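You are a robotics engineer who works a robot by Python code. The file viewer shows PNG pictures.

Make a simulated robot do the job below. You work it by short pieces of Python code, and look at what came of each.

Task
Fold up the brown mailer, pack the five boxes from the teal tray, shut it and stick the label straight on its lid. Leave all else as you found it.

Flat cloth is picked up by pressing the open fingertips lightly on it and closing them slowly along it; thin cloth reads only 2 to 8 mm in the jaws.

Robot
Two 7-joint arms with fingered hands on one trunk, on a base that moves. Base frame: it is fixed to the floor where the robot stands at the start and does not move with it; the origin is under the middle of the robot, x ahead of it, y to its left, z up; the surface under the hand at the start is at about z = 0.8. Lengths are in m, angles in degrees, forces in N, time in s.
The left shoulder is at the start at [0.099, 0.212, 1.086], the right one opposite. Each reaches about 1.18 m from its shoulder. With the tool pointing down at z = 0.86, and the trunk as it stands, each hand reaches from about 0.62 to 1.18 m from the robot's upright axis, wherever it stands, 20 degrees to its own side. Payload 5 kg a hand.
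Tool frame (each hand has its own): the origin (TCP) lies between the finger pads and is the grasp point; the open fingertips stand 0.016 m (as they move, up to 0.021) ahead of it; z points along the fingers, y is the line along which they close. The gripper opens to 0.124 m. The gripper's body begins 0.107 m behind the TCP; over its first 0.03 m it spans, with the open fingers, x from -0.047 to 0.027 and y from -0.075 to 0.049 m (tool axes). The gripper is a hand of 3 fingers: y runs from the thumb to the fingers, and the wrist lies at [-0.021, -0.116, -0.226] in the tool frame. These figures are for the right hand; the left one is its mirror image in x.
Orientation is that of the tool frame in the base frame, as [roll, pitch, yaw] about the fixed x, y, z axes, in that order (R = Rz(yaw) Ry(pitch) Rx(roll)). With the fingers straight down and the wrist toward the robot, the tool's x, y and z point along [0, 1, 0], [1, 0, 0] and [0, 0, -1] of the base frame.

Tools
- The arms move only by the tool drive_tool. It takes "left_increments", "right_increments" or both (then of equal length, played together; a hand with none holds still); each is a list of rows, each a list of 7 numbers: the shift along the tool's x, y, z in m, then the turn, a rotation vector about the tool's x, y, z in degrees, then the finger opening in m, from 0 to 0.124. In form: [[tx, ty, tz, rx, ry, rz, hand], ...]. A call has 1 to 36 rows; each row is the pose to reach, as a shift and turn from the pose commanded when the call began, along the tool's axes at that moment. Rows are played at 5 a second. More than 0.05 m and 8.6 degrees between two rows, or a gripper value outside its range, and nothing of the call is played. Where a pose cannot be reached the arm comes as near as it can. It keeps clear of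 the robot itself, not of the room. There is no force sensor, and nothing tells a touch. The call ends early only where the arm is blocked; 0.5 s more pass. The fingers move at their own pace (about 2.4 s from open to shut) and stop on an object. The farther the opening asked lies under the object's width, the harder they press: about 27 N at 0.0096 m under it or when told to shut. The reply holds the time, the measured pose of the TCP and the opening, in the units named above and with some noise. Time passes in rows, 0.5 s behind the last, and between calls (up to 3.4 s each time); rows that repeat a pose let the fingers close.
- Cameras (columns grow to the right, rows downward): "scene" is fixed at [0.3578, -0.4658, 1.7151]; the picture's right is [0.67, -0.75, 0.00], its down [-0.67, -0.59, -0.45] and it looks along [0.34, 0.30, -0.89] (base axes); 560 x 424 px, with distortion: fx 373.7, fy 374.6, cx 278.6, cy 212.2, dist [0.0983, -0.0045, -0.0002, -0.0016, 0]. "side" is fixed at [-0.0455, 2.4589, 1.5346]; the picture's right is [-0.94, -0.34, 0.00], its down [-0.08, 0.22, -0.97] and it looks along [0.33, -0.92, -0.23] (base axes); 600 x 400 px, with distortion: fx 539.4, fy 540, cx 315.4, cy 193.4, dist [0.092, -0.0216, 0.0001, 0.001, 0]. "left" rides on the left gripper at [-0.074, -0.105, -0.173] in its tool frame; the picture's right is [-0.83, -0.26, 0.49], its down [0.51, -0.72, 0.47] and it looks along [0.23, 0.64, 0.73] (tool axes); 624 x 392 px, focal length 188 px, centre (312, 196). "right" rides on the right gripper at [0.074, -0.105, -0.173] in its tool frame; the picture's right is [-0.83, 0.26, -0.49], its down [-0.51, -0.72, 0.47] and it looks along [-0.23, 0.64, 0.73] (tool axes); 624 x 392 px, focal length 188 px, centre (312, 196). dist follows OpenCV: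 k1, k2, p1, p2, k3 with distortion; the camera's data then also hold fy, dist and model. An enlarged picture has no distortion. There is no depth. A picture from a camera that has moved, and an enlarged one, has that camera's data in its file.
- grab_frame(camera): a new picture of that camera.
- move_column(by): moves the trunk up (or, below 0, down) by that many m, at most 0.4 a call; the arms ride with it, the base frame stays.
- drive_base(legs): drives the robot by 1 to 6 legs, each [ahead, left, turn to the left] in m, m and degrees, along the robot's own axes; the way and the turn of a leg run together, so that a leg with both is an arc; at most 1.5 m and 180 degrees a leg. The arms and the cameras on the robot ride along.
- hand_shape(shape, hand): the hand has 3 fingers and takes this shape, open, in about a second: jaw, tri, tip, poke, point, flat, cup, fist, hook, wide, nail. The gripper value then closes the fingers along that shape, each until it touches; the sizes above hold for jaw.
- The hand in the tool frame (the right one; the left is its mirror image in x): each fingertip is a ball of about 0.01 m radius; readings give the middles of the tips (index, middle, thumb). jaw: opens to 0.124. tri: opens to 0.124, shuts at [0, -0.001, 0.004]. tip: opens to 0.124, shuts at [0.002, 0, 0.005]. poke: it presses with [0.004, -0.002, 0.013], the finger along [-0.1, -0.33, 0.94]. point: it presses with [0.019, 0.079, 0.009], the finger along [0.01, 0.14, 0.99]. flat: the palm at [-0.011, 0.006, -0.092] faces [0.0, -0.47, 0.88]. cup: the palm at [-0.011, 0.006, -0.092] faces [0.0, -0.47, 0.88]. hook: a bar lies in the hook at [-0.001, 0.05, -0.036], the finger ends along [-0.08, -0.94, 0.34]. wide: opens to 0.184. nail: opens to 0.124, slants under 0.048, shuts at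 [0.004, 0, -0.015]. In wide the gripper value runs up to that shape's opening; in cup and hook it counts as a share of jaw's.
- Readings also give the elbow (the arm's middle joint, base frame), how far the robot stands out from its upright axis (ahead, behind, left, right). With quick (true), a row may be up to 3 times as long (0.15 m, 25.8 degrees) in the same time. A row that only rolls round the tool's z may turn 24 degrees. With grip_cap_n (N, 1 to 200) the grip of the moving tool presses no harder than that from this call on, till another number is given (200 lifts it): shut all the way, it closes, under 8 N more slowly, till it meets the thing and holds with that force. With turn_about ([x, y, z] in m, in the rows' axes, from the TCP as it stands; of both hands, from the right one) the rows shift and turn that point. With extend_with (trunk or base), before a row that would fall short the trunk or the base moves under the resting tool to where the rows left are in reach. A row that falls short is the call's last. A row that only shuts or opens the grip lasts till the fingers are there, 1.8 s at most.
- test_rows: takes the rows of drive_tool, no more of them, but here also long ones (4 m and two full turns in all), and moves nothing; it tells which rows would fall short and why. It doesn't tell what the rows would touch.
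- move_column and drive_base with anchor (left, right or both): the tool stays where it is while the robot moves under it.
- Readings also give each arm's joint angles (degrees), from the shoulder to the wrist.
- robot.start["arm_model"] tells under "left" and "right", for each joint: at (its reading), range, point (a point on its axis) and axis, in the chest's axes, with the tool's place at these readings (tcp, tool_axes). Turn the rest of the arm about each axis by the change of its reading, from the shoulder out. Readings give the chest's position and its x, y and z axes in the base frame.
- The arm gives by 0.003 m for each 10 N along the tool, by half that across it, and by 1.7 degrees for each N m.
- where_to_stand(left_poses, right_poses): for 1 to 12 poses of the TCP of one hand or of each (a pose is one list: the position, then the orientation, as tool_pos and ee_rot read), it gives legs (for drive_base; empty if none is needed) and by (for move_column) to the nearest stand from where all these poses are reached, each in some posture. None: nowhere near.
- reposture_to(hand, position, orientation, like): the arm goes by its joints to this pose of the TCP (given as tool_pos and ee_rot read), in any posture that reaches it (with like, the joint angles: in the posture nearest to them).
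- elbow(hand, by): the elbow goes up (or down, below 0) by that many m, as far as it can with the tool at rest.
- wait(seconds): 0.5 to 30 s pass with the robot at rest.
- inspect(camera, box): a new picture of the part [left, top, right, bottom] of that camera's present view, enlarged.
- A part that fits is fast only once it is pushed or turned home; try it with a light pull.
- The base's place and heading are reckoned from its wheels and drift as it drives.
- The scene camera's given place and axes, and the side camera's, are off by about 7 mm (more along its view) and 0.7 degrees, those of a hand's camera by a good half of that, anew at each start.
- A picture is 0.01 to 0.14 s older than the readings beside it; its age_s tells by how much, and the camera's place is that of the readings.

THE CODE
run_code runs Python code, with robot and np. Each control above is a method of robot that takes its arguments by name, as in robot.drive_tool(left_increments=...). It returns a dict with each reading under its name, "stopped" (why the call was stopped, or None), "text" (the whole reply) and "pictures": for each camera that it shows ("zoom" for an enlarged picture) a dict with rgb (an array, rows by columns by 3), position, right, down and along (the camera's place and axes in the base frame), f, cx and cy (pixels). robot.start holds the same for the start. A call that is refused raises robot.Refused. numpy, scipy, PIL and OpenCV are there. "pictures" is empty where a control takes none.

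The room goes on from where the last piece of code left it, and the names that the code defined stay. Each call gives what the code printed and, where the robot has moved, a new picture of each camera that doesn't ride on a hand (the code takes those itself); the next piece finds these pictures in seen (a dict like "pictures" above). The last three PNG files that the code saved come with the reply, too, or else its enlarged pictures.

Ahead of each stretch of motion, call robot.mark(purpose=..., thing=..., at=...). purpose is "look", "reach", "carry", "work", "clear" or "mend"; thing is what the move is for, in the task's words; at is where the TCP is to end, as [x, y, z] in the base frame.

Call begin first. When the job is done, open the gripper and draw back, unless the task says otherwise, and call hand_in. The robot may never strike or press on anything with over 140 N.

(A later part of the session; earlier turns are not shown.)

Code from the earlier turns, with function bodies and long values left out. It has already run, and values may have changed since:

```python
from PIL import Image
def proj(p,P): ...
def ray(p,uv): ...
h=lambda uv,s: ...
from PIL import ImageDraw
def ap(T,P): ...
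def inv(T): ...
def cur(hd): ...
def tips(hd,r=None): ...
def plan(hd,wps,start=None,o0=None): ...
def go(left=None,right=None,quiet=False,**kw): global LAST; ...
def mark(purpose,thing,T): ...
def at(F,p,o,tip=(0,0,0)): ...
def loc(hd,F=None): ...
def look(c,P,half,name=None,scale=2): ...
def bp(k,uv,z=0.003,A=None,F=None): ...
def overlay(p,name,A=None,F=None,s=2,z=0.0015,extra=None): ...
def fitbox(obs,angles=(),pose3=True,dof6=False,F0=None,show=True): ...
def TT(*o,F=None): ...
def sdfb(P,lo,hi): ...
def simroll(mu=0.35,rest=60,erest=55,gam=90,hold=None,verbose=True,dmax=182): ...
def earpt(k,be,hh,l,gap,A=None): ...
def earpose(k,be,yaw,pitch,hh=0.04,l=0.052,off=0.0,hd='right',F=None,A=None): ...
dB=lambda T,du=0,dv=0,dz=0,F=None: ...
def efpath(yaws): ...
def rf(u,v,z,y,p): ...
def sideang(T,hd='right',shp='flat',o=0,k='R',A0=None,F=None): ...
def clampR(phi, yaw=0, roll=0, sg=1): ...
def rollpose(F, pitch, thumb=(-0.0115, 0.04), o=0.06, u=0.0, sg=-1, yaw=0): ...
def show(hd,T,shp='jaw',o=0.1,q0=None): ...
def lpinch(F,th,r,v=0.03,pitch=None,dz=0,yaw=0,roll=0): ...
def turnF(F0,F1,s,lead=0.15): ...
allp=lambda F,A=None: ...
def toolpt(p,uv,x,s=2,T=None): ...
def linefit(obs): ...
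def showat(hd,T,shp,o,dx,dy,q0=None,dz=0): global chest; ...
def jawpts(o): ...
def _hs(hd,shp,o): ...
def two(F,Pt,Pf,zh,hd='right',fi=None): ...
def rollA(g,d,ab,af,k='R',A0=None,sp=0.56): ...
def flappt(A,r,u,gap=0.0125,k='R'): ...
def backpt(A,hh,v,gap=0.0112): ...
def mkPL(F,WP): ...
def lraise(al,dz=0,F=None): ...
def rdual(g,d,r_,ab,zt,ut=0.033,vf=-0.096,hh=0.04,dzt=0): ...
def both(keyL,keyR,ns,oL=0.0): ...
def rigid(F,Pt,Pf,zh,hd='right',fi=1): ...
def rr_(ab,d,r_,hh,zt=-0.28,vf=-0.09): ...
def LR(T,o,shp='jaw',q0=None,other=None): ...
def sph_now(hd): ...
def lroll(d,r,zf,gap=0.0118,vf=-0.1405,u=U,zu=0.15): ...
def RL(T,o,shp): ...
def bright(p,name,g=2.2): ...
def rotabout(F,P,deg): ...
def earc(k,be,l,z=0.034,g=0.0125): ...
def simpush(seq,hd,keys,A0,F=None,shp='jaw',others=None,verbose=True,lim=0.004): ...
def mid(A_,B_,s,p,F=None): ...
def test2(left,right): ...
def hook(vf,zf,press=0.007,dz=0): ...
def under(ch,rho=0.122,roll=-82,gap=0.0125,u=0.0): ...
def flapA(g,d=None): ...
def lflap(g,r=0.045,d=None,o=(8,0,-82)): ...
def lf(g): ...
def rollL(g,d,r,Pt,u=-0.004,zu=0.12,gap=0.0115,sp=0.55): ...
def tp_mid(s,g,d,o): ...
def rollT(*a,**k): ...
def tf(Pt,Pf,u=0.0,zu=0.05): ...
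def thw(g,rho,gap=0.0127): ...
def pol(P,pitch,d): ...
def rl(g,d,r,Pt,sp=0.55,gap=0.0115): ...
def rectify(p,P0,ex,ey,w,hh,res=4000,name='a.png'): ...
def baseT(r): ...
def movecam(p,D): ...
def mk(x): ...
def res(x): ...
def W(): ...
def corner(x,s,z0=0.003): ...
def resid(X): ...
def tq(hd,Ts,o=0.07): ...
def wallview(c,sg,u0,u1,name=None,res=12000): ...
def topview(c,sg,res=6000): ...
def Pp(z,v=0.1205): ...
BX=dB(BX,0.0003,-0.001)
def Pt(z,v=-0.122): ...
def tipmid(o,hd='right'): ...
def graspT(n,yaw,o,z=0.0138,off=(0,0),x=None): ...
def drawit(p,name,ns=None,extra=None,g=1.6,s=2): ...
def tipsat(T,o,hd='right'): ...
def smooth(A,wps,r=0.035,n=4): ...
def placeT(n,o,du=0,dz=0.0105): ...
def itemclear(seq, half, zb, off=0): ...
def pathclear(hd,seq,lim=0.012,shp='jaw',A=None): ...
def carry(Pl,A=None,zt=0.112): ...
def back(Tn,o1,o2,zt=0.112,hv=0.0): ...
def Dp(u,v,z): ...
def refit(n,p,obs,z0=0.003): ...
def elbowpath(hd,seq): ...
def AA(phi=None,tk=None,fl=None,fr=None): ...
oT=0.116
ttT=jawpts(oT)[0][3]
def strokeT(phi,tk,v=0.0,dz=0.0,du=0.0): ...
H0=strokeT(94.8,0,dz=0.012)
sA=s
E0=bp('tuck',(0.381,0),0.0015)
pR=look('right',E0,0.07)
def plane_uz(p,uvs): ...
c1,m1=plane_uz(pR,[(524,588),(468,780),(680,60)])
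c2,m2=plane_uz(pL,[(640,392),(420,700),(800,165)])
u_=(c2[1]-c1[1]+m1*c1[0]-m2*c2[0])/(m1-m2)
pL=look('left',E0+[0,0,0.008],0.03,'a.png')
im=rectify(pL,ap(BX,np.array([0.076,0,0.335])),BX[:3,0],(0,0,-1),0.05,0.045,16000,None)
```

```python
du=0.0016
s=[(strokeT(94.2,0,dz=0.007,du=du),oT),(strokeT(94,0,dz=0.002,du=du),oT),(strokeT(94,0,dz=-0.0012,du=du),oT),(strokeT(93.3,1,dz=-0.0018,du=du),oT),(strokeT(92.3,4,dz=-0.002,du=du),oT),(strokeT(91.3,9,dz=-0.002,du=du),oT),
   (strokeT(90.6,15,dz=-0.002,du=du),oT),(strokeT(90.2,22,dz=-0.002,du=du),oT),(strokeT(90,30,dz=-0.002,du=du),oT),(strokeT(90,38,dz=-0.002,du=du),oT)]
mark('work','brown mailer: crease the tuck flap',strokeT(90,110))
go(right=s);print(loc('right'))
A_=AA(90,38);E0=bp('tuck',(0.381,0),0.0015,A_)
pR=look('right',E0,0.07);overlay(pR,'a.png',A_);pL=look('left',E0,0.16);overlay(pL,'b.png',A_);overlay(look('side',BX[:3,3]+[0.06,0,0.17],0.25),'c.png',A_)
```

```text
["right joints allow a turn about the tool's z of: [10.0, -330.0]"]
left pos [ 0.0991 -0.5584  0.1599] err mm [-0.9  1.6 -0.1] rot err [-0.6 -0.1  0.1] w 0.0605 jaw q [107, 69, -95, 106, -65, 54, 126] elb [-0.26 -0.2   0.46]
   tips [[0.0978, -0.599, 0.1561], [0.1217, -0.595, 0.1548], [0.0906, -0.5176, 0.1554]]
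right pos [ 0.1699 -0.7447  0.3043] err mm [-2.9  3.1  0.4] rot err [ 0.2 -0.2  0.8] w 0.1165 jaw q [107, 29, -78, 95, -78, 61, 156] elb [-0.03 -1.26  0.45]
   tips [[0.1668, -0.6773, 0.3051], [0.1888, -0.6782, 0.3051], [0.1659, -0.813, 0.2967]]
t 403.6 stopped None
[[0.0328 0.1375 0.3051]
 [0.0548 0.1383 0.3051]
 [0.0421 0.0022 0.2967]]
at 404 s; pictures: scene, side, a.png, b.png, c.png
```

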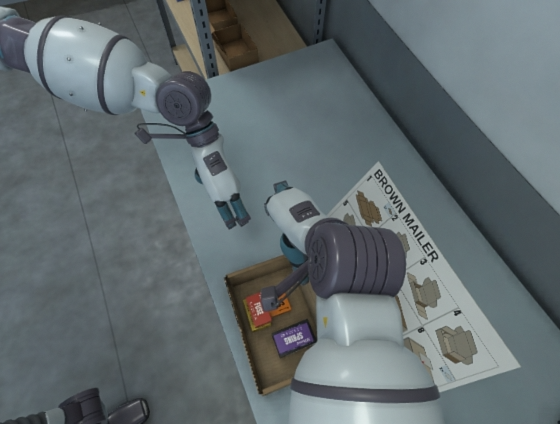

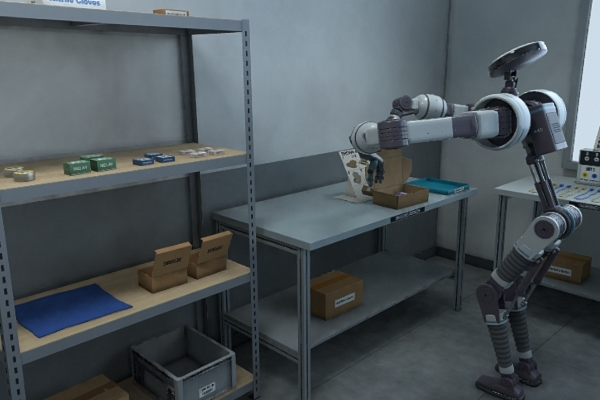

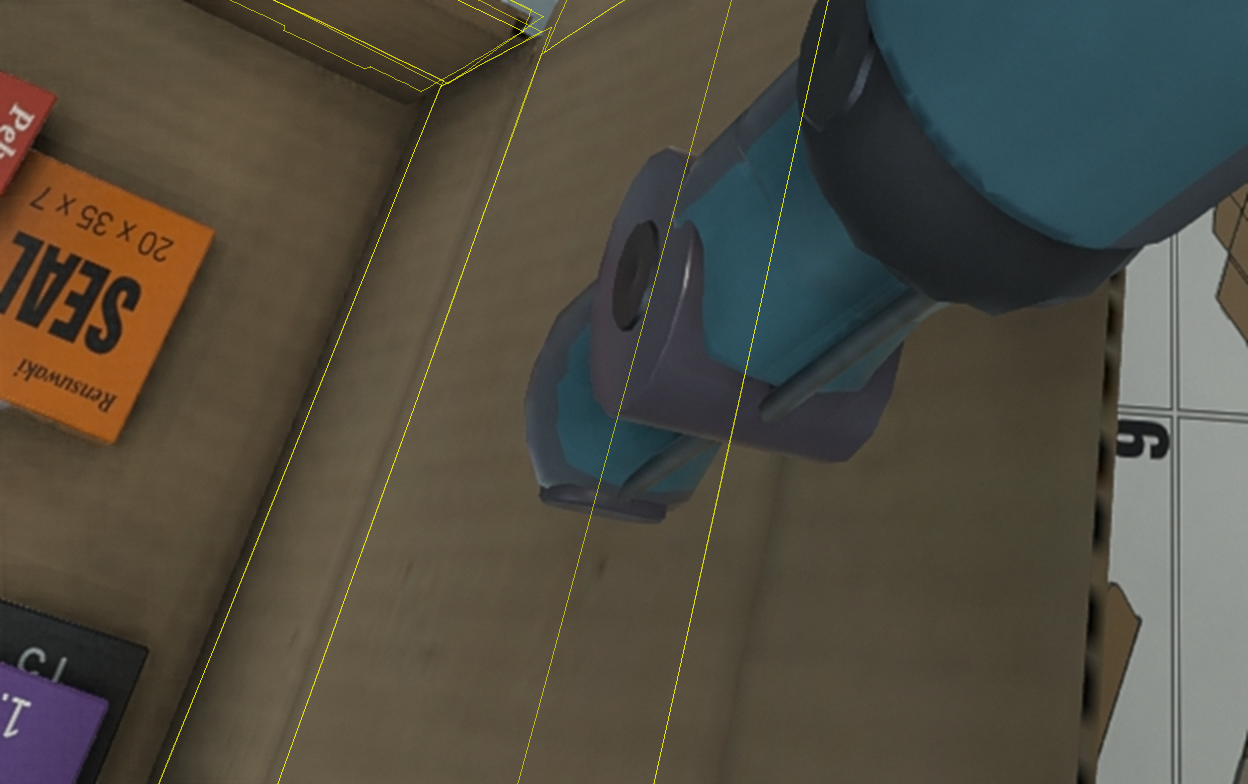

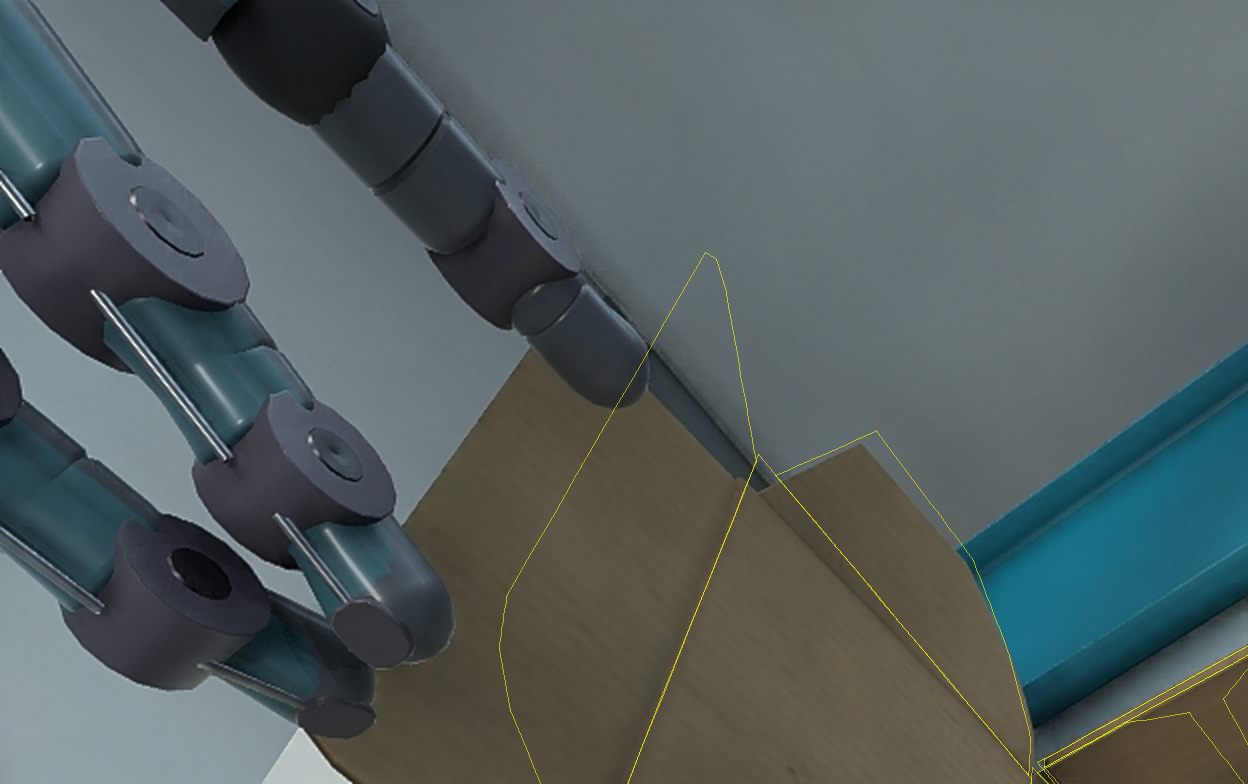

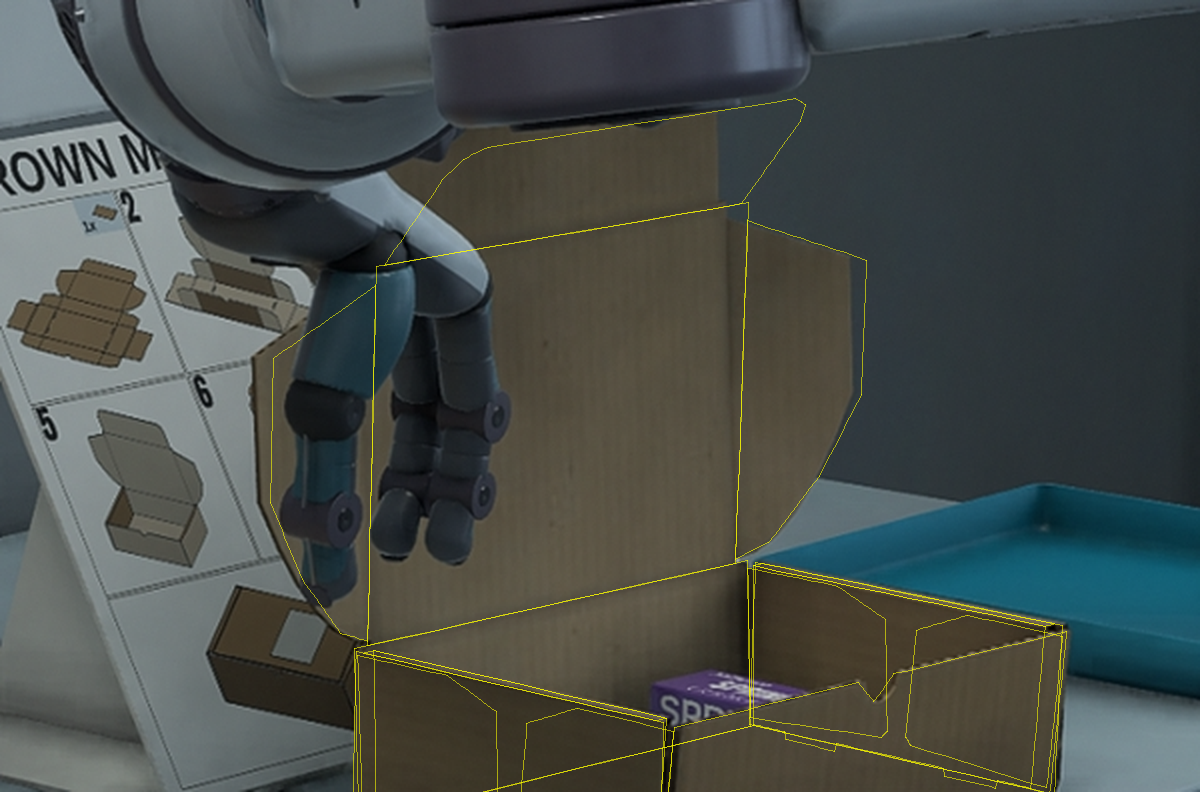

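```python
c1,m1=plane_uz(pR,[(1107,280),(1093,540),(1076,775)]);c2,m2=plane_uz(pL,[(520,362),(410,515),(290,745)])
u_=(c2[1]-c1[1]+m1*c1[0]-m2*c2[0])/(m1-m2);z_=c1[1]+m1*(u_-c1[0]);print('inner top corner u,z',u_,z_,m1,m2)
def thumbT(u,z,v=0.0): return at(BX,(u,v,z),(90,4,0),ttT)
ue=u_+0.0015
s=plan('right',smooth(cur('right'),[(thumbT(0.06,0.322),oT,0.02),(thumbT(ue+0.001,0.322),oT,0.02),(thumbT(ue+0.001,0.316),oT,0.005)],0.015))
print(pathclear('right',s))
```

```text
inner top corner u,z 0.10323027814340079 0.29757062330464057 -1.2416259498720221 -0.13345873585554832
{'tuck': (3, (0, -68, 2), 5)}
at 404 s; pictures: none, as the robot has not moved
```

```python
s=plan('right',smooth(cur('right'),[(thumbT(0.06,0.322),oT,0.02),(thumbT(0.1035,0.322),oT,0.02),(thumbT(0.1035,0.3165),oT,0.005)],0.015))
mark('mend','brown mailer: tuck flap',thumbT(0.1035,0.31))
go(right=s);print(loc('right'))
def edgeview(name):
    t=loc('right')[2];ims=[]
    pL=look('left',ap(BX,t+[0,0,-0.012]),0.045);ims.append(rectify(pL,ap(BX,t+[-0.03,0,0.012]),BX[:3,0],(0,0,-1),0.06,0.05,12000,None))
    pR=look('right',ap(BX,t+[0,0,-0.012]),0.05);ims.append(rectify(pR,ap(BX,t+[-0.02,0.025,-0.012]),BX[:3,0],-BX[:3,1],0.04,0.05,12000,None))
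    im=Image.fromarray(np.clip(np.hstack([i[:600] for i in ims])*1.5,0,255).astype('uint8'));d=ImageDraw.Draw(im)
    d.line([(360,0),(360,600)],fill='red');x=ims[0].shape[1]+240;d.line([(x,0),(x,600)],fill='red');im.save(name)
edgeview('a.png')
```

```text
["right joints allow a turn about the tool's z of: [10.0, -330.0]"]
left pos [ 0.099  -0.5586  0.16  ] err mm [-1.   1.4 -0. ] rot err [-0.6 -0.1  0.1] w 0.0605 jaw q [107, 69, -95, 106, -65, 54, 126] elb [-0.26 -0.2   0.46]
   tips [[0.0977, -0.5992, 0.1562], [0.1215, -0.5951, 0.1549], [0.0904, -0.5178, 0.1555]]
right pos [ 0.2276 -0.7508  0.3244] err mm [-4.4  1.4  1. ] rot err [ 0.2 -0.1  0.8] w 0.1165 jaw q [108, 25, -76, 84, -75, 65, 149] elb [-0.02 -1.23  0.46]
   tips [[0.2245, -0.6834, 0.3252], [0.2464, -0.6843, 0.3252], [0.2236, -0.8191, 0.3168]]
t 405.2 stopped None
[[0.0908 0.1357 0.3252]
 [0.1128 0.1365 0.3252]
 [0.1001 0.0004 0.3168]]
at 405 s; pictures: scene, side, a.png
```

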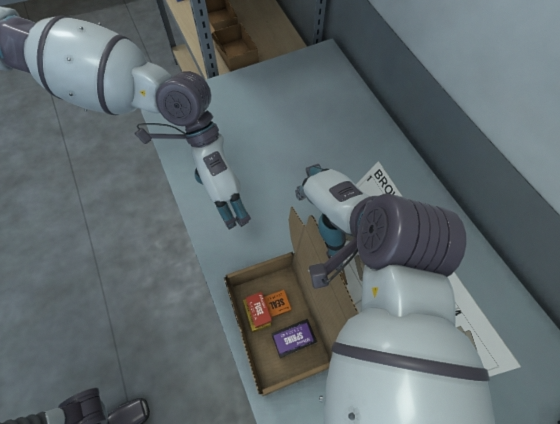

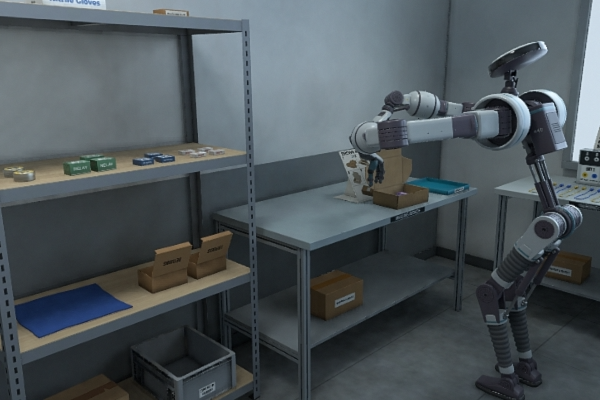

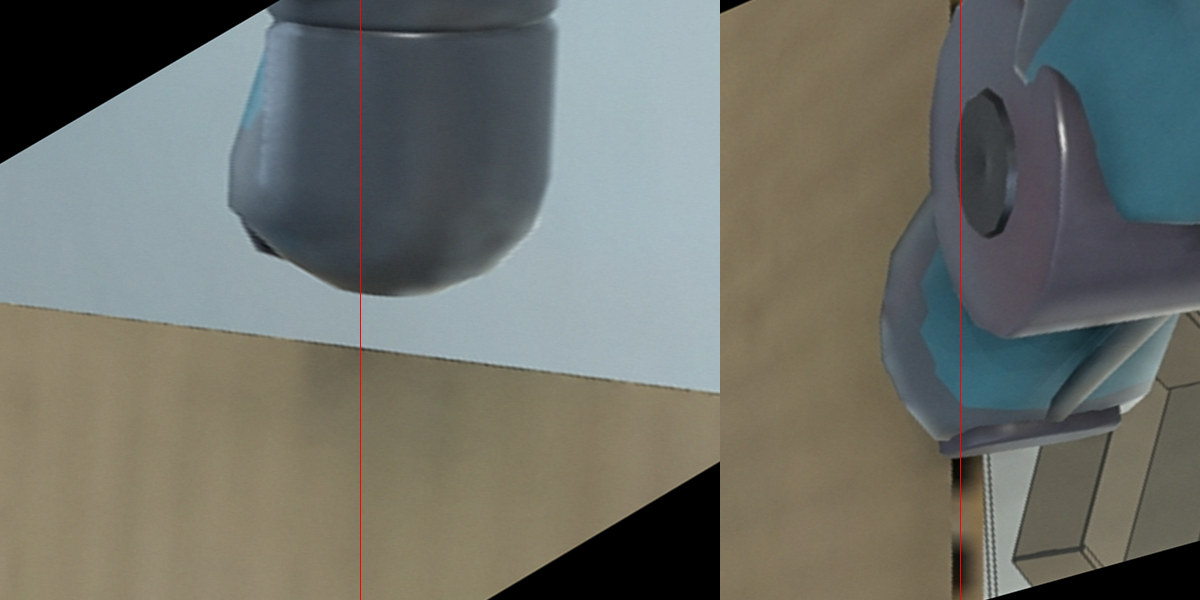

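```python
s=[(thumbT(0.1035,0.3135),oT),(thumbT(0.1035,0.3105),oT),(thumbT(0.103,0.3085),oT)]
go(right=s);print(loc('right'));edgeview('a.png')
overlay(look('left',bp('tuck',(0.33,0),0.0015),0.16),'b.png',AA(94.3,0))
```

```text
["right joints allow a turn about the tool's z of: [10.0, -330.0]"]
left pos [ 0.099  -0.5583  0.16  ] err mm [-1.   1.7 -0. ] rot err [-0.6 -0.1  0.1] w 0.0605 jaw q [107, 69, -95, 106, -65, 54, 126] elb [-0.27 -0.2   0.46]
   tips [[0.0977, -0.5989, 0.1562], [0.1215, -0.5949, 0.1549], [0.0904, -0.5176, 0.1555]]
right pos [ 0.2287 -0.7497  0.3177] err mm [-2.8  2.5  2.3] rot err [ 0.1 -0.2  0.8] w 0.1163 jaw q [108, 26, -76, 84, -75, 65, 148] elb [-0.02 -1.23  0.46]
   tips [[0.2256, -0.6824, 0.3184], [0.2476, -0.6832, 0.3184], [0.2255, -0.8168, 0.3104]]
t 406.0 stopped None
[[0.0918 0.1369 0.3184]
 [0.1138 0.1377 0.3184]
 [0.1018 0.0029 0.3104]]
at 406 s; pictures: scene, side, a.png, b.png
```

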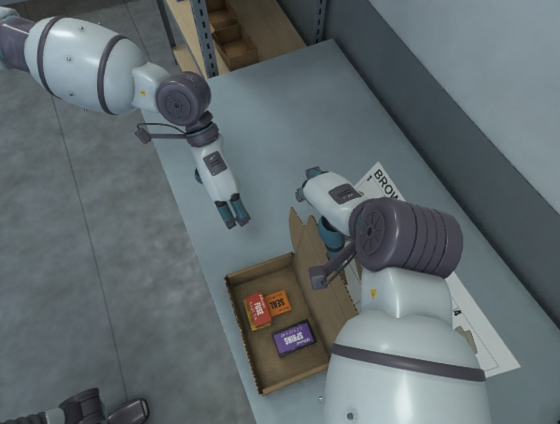

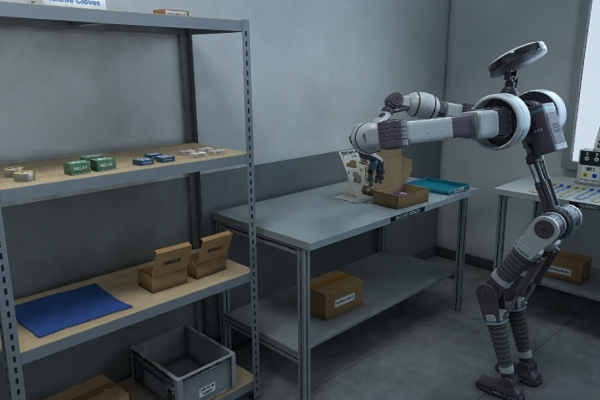

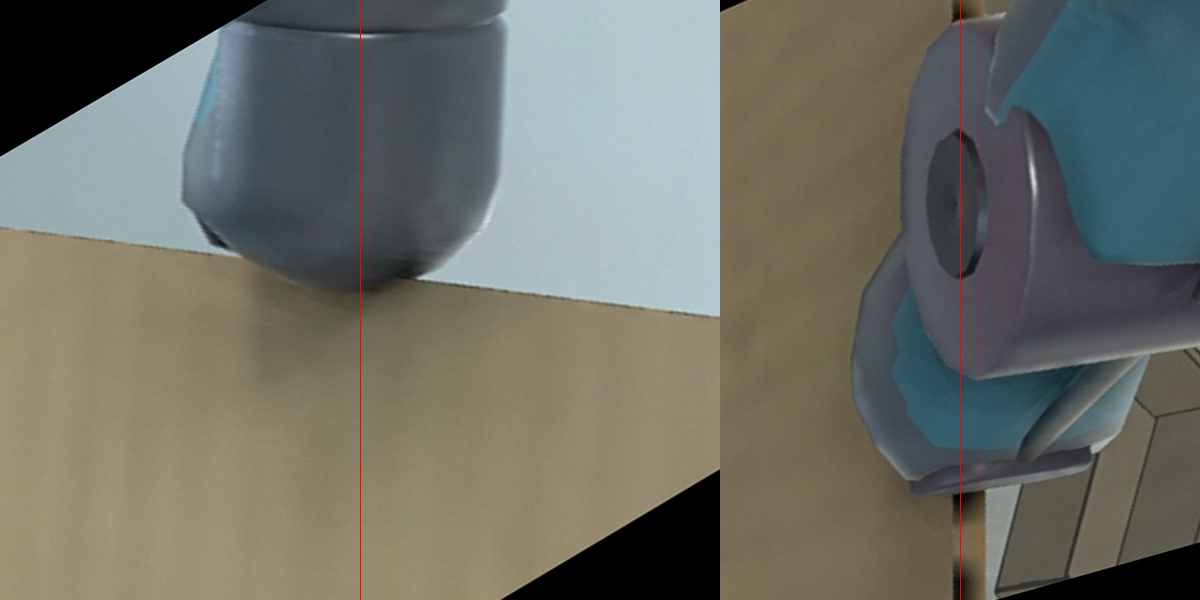

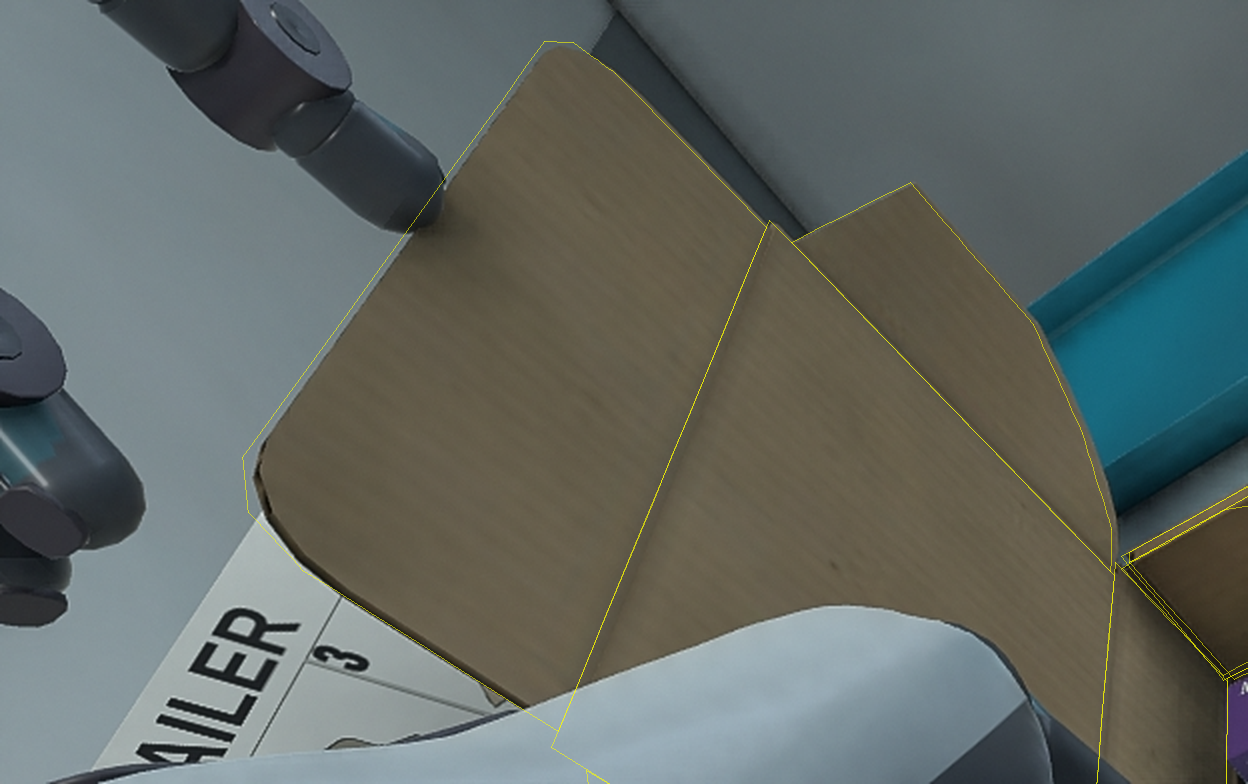

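```python
du=0.0025
s=[(strokeT(ph,t,dz=dz,du=du),oT) for ph,t,dz in[(94,0,-0.004),(93.2,0,-0.0045),(92.2,1,-0.0047),(91.2,4,-0.005),(90.5,9,-0.005),(90.2,16,-0.005),(90,23,-0.005),(90,31,-0.005)]]
mark('work','brown mailer: crease the tuck flap',strokeT(90,110))
go(right=s);print(loc('right'));edgeview('a.png')
A_=AA(90,35);overlay(look('left',bp('tuck',(0.33,0),0.0015,A_),0.16),'b.png',A_)
```

```text
["right joints allow a turn about the tool's z of: [10.0, -330.0]"]
left pos [ 0.0985 -0.558   0.1588] err mm [-1.5  2.  -1.2] rot err [-0.7 -0.1  0.1] w 0.0605 jaw q [107, 69, -95, 106, -65, 54, 126] elb [-0.27 -0.2   0.46]
   tips [[0.0972, -0.5986, 0.1551], [0.1211, -0.5946, 0.1538], [0.09, -0.5172, 0.1542]]
right pos [ 0.175  -0.744   0.3134] err mm [-5.4  4.3  8. ] rot err [-1.1 -0.2  0.7] w 0.1144 jaw q [108, 28, -79, 94, -78, 62, 156] elb [-0.03 -1.25  0.46]
   tips [[0.172, -0.6766, 0.3127], [0.194, -0.6775, 0.3127], [0.1691, -0.8139, 0.3072]]
t 408.1 stopped None
[[0.038  0.1386 0.3127]
 [0.06   0.1394 0.3127]
 [0.0454 0.0015 0.3072]]
at 408 s; pictures: scene, side, a.png, b.png
```

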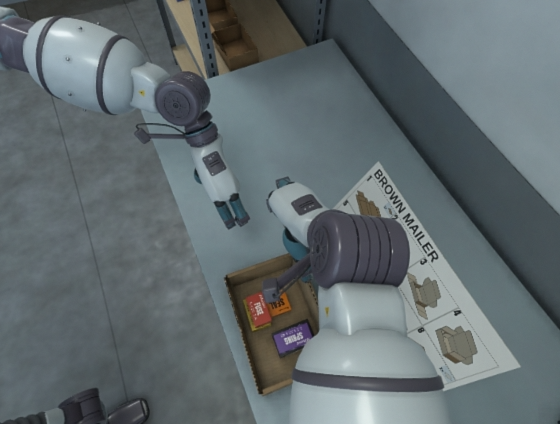

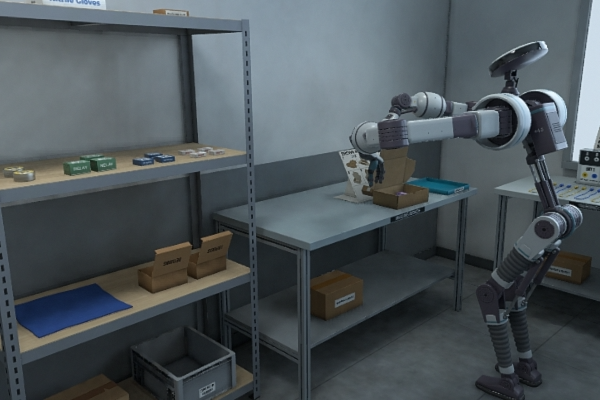

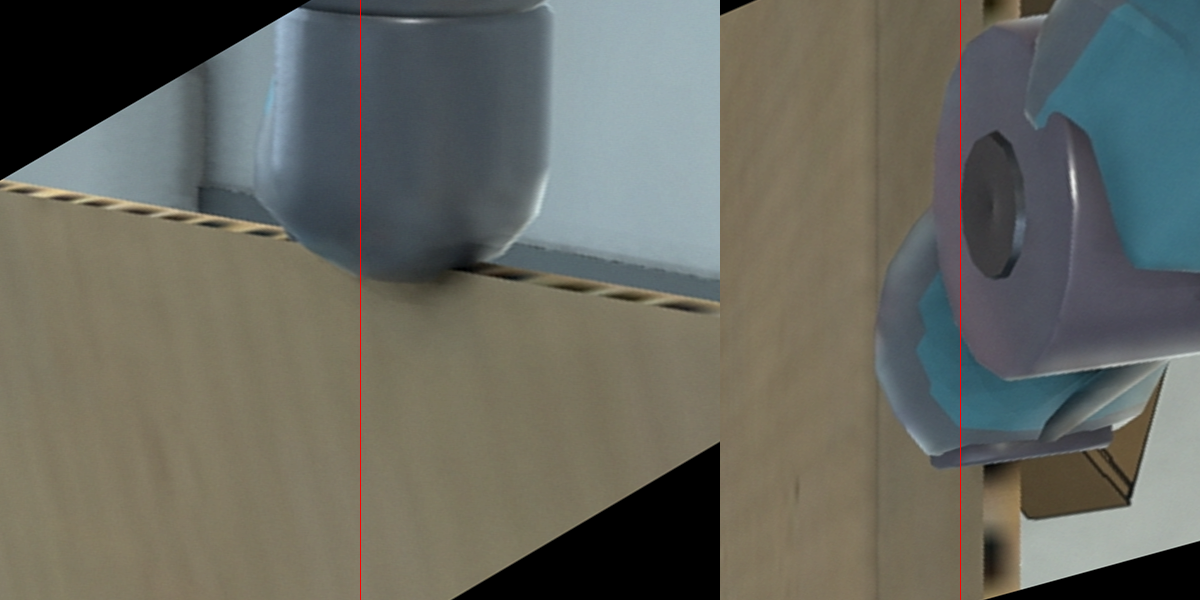

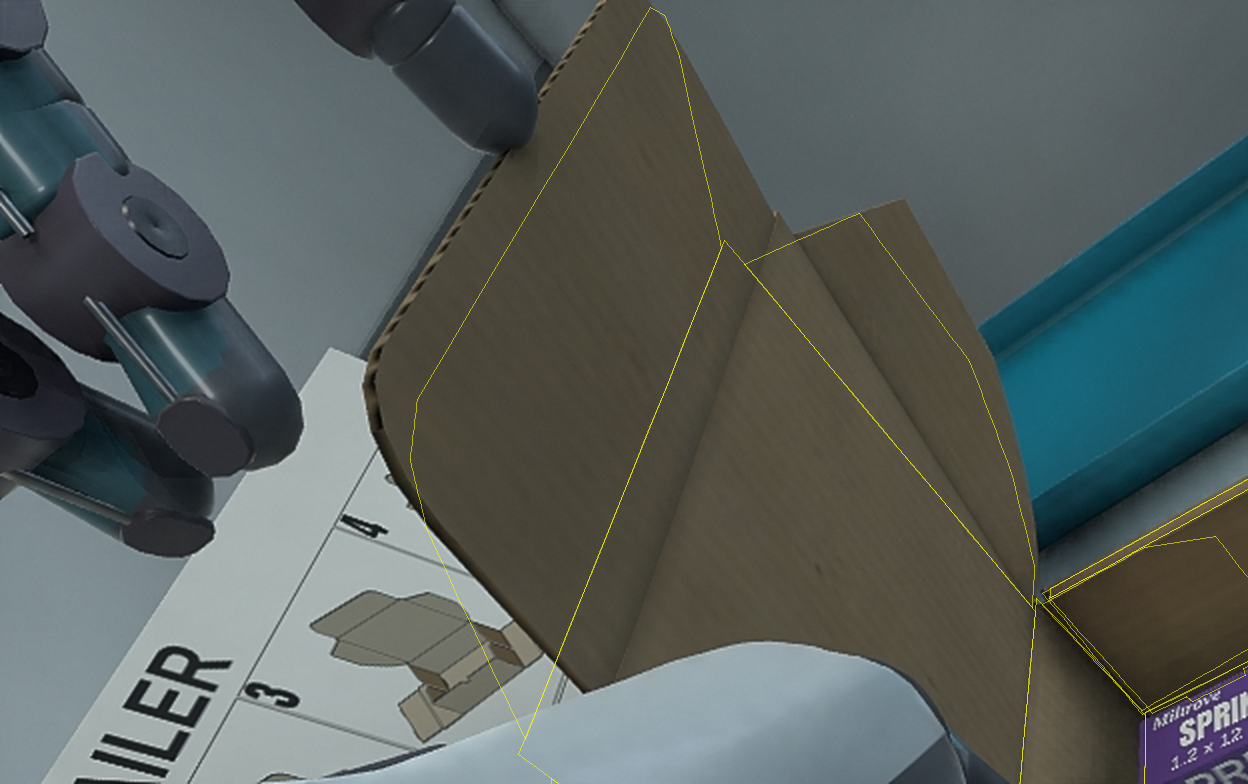

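```python
pL=look('left',ap(BX,np.array([0.06,-0.05,0.2])),0.2,'a.png');pD=look('side',BX[:3,3]+[0.04,0,0.14],0.22);overlay(pD,'b.png',AA(79,0));overlay(pL,'c.png',AA(79,0))
```

```text
at 408 s; pictures: a.png, b.png, c.png
```

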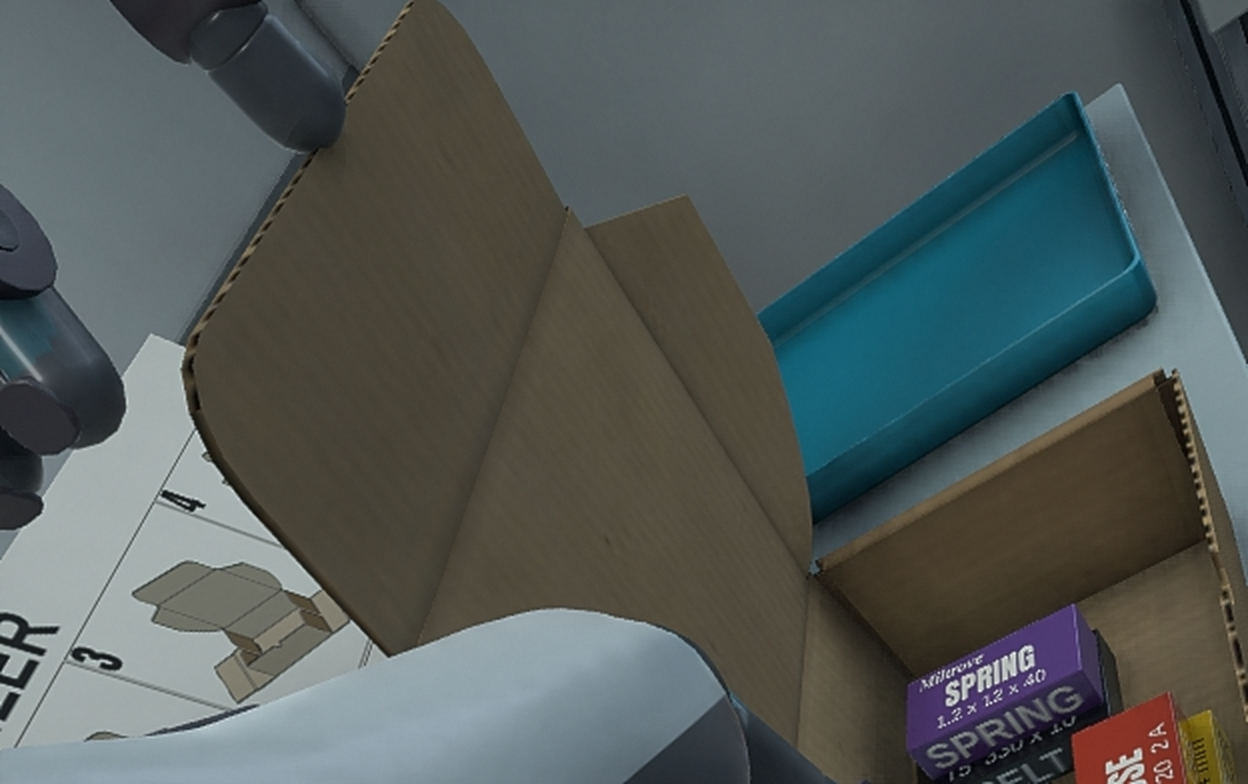

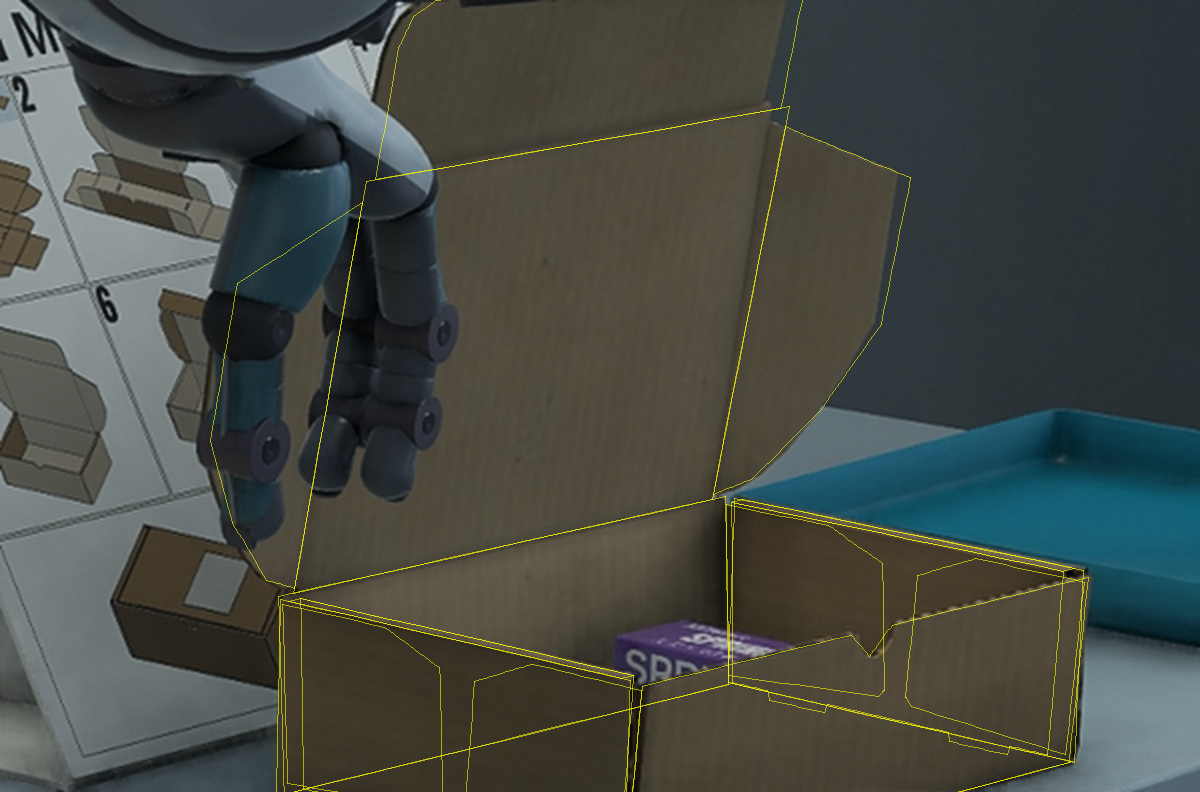

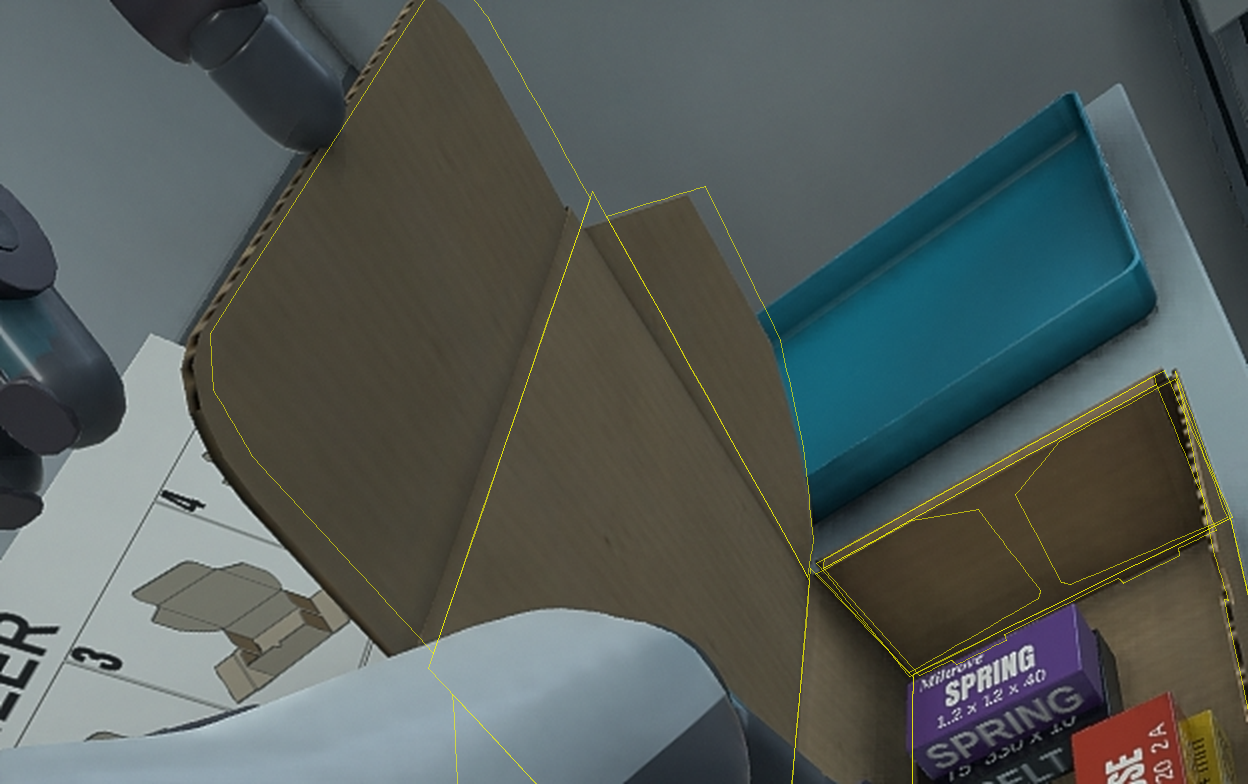

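```python
F_,A_=fitbox([('lid',(0.315,-0.118),pL,(568,208),2),('lid',(0.315,-0.118),pD,(769,102),2),('dustR',(0.285,-0.1805),pL,(688,195),2),('dustR',(0.285,-0.1805),pD,(896,171),2),('tuck',(0.381,0.0),pL,(330,130),2),('lid',(0.155,-0.118),pL,(809,572),2)],angles=('lid','tuck','dustR'),pose3=False)
print(180-A_['lid']-A_['back']);overlay(pL,'a.png',A_,z=0.003);overlay(pD,'b.png',A_,z=0.003)
```

```text
pose [ 0.1237 -0.812  -0.    ] [ 0.   0.  -4.3] {'lid': np.float64(10.7), 'tuck': np.float64(8.2), 'dustR': np.float64(17.4)} res mm [1.3 1.  1.2 0.6 0.3 3.2]
83.13805619330846
at 408 s; pictures: a.png, b.png
```

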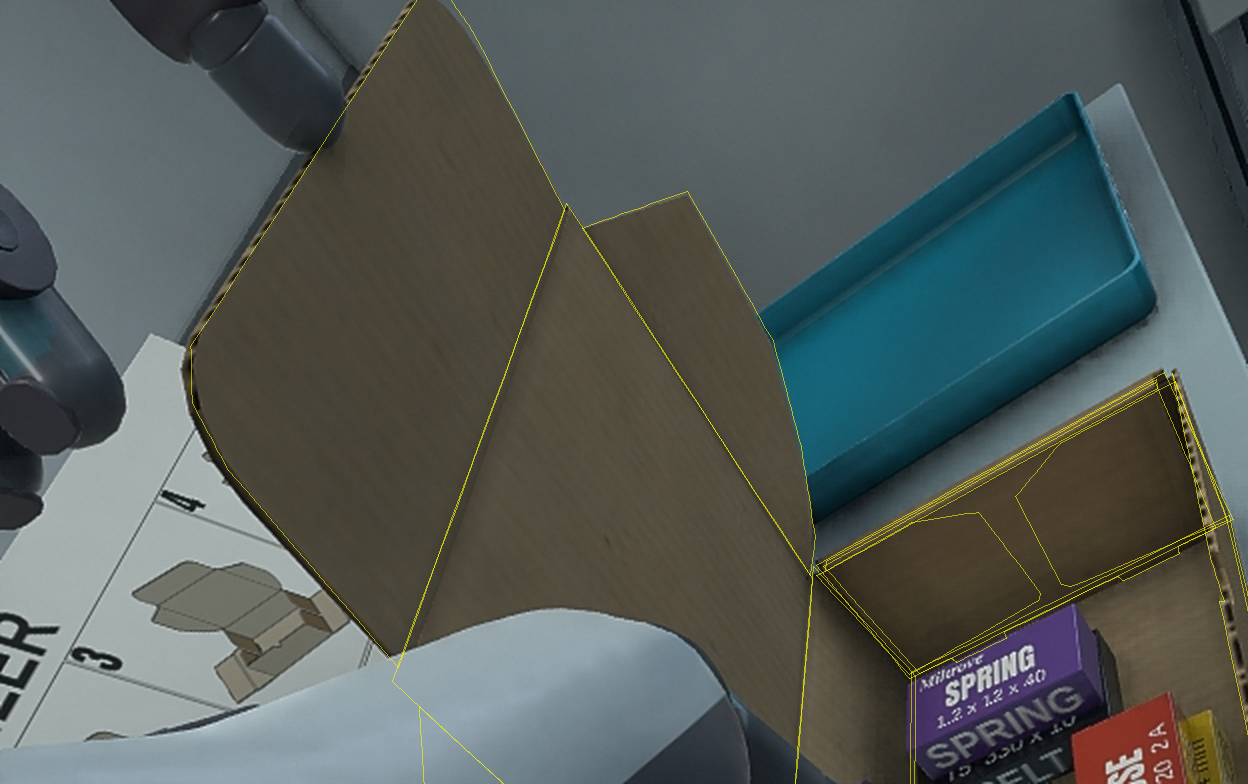

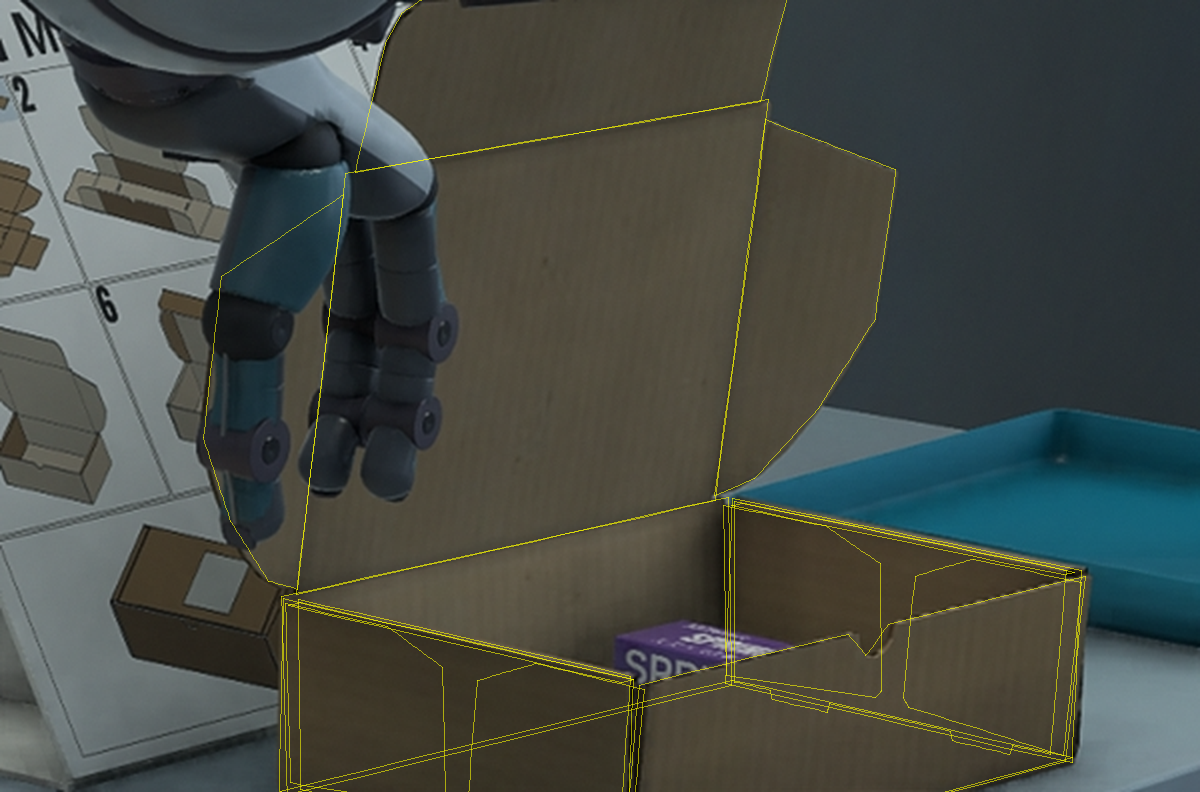

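```python
s=[(strokeT(90,t,dz=dz,du=du),oT) for t,dz in[(34,-0.0052),(38,-0.0052),(43,-0.005),(49,-0.0048),(56,-0.0045),(63,-0.0045)]]
go(right=s);print(loc('right'))
A_=AA(90,65);pL=look('left',ap(BX,np.array([0.05,-0.02,0.22])),0.17);overlay(pL,'b.png',A_,z=0.003)
pR=look('right',bp('tuck',(0.381,0),0.0015,A_),0.07);overlay(pR,'a.png',A_);pD=look('side',BX[:3,3]+[0.04,0,0.14],0.22);overlay(pD,'c.png',A_)
```

```text
["right joints allow a turn about the tool's z of: [10.0, -340.0]"]
left pos [ 0.0977 -0.5598  0.1608] err mm [-2.3  0.2  0.8] rot err [-0.6 -0.1  0.1] w 0.0605 jaw q [107, 69, -95, 106, -65, 54, 126] elb [-0.27 -0.2   0.46]
   tips [[0.0964, -0.6004, 0.157], [0.1202, -0.5964, 0.1557], [0.0891, -0.519, 0.1563]]
right pos [ 0.1507 -0.747   0.2842] err mm [-4.4 -0.6  4.4] rot err [-0.7 -0.1  0.5] w 0.112 jaw q [106, 30, -80, 98, -81, 60, 158] elb [-0.04 -1.27  0.44]
   tips [[0.1479, -0.6797, 0.2839], [0.1704, -0.6794, 0.2829], [0.1468, -0.8138, 0.2767]]
t 409.8 stopped None
[[ 0.0141  0.1337  0.2839]
 [ 0.0366  0.1357  0.2829]
 [ 0.0231 -0.0001  0.2767]]
at 410 s; pictures: scene, side, b.png, a.png, c.png
```

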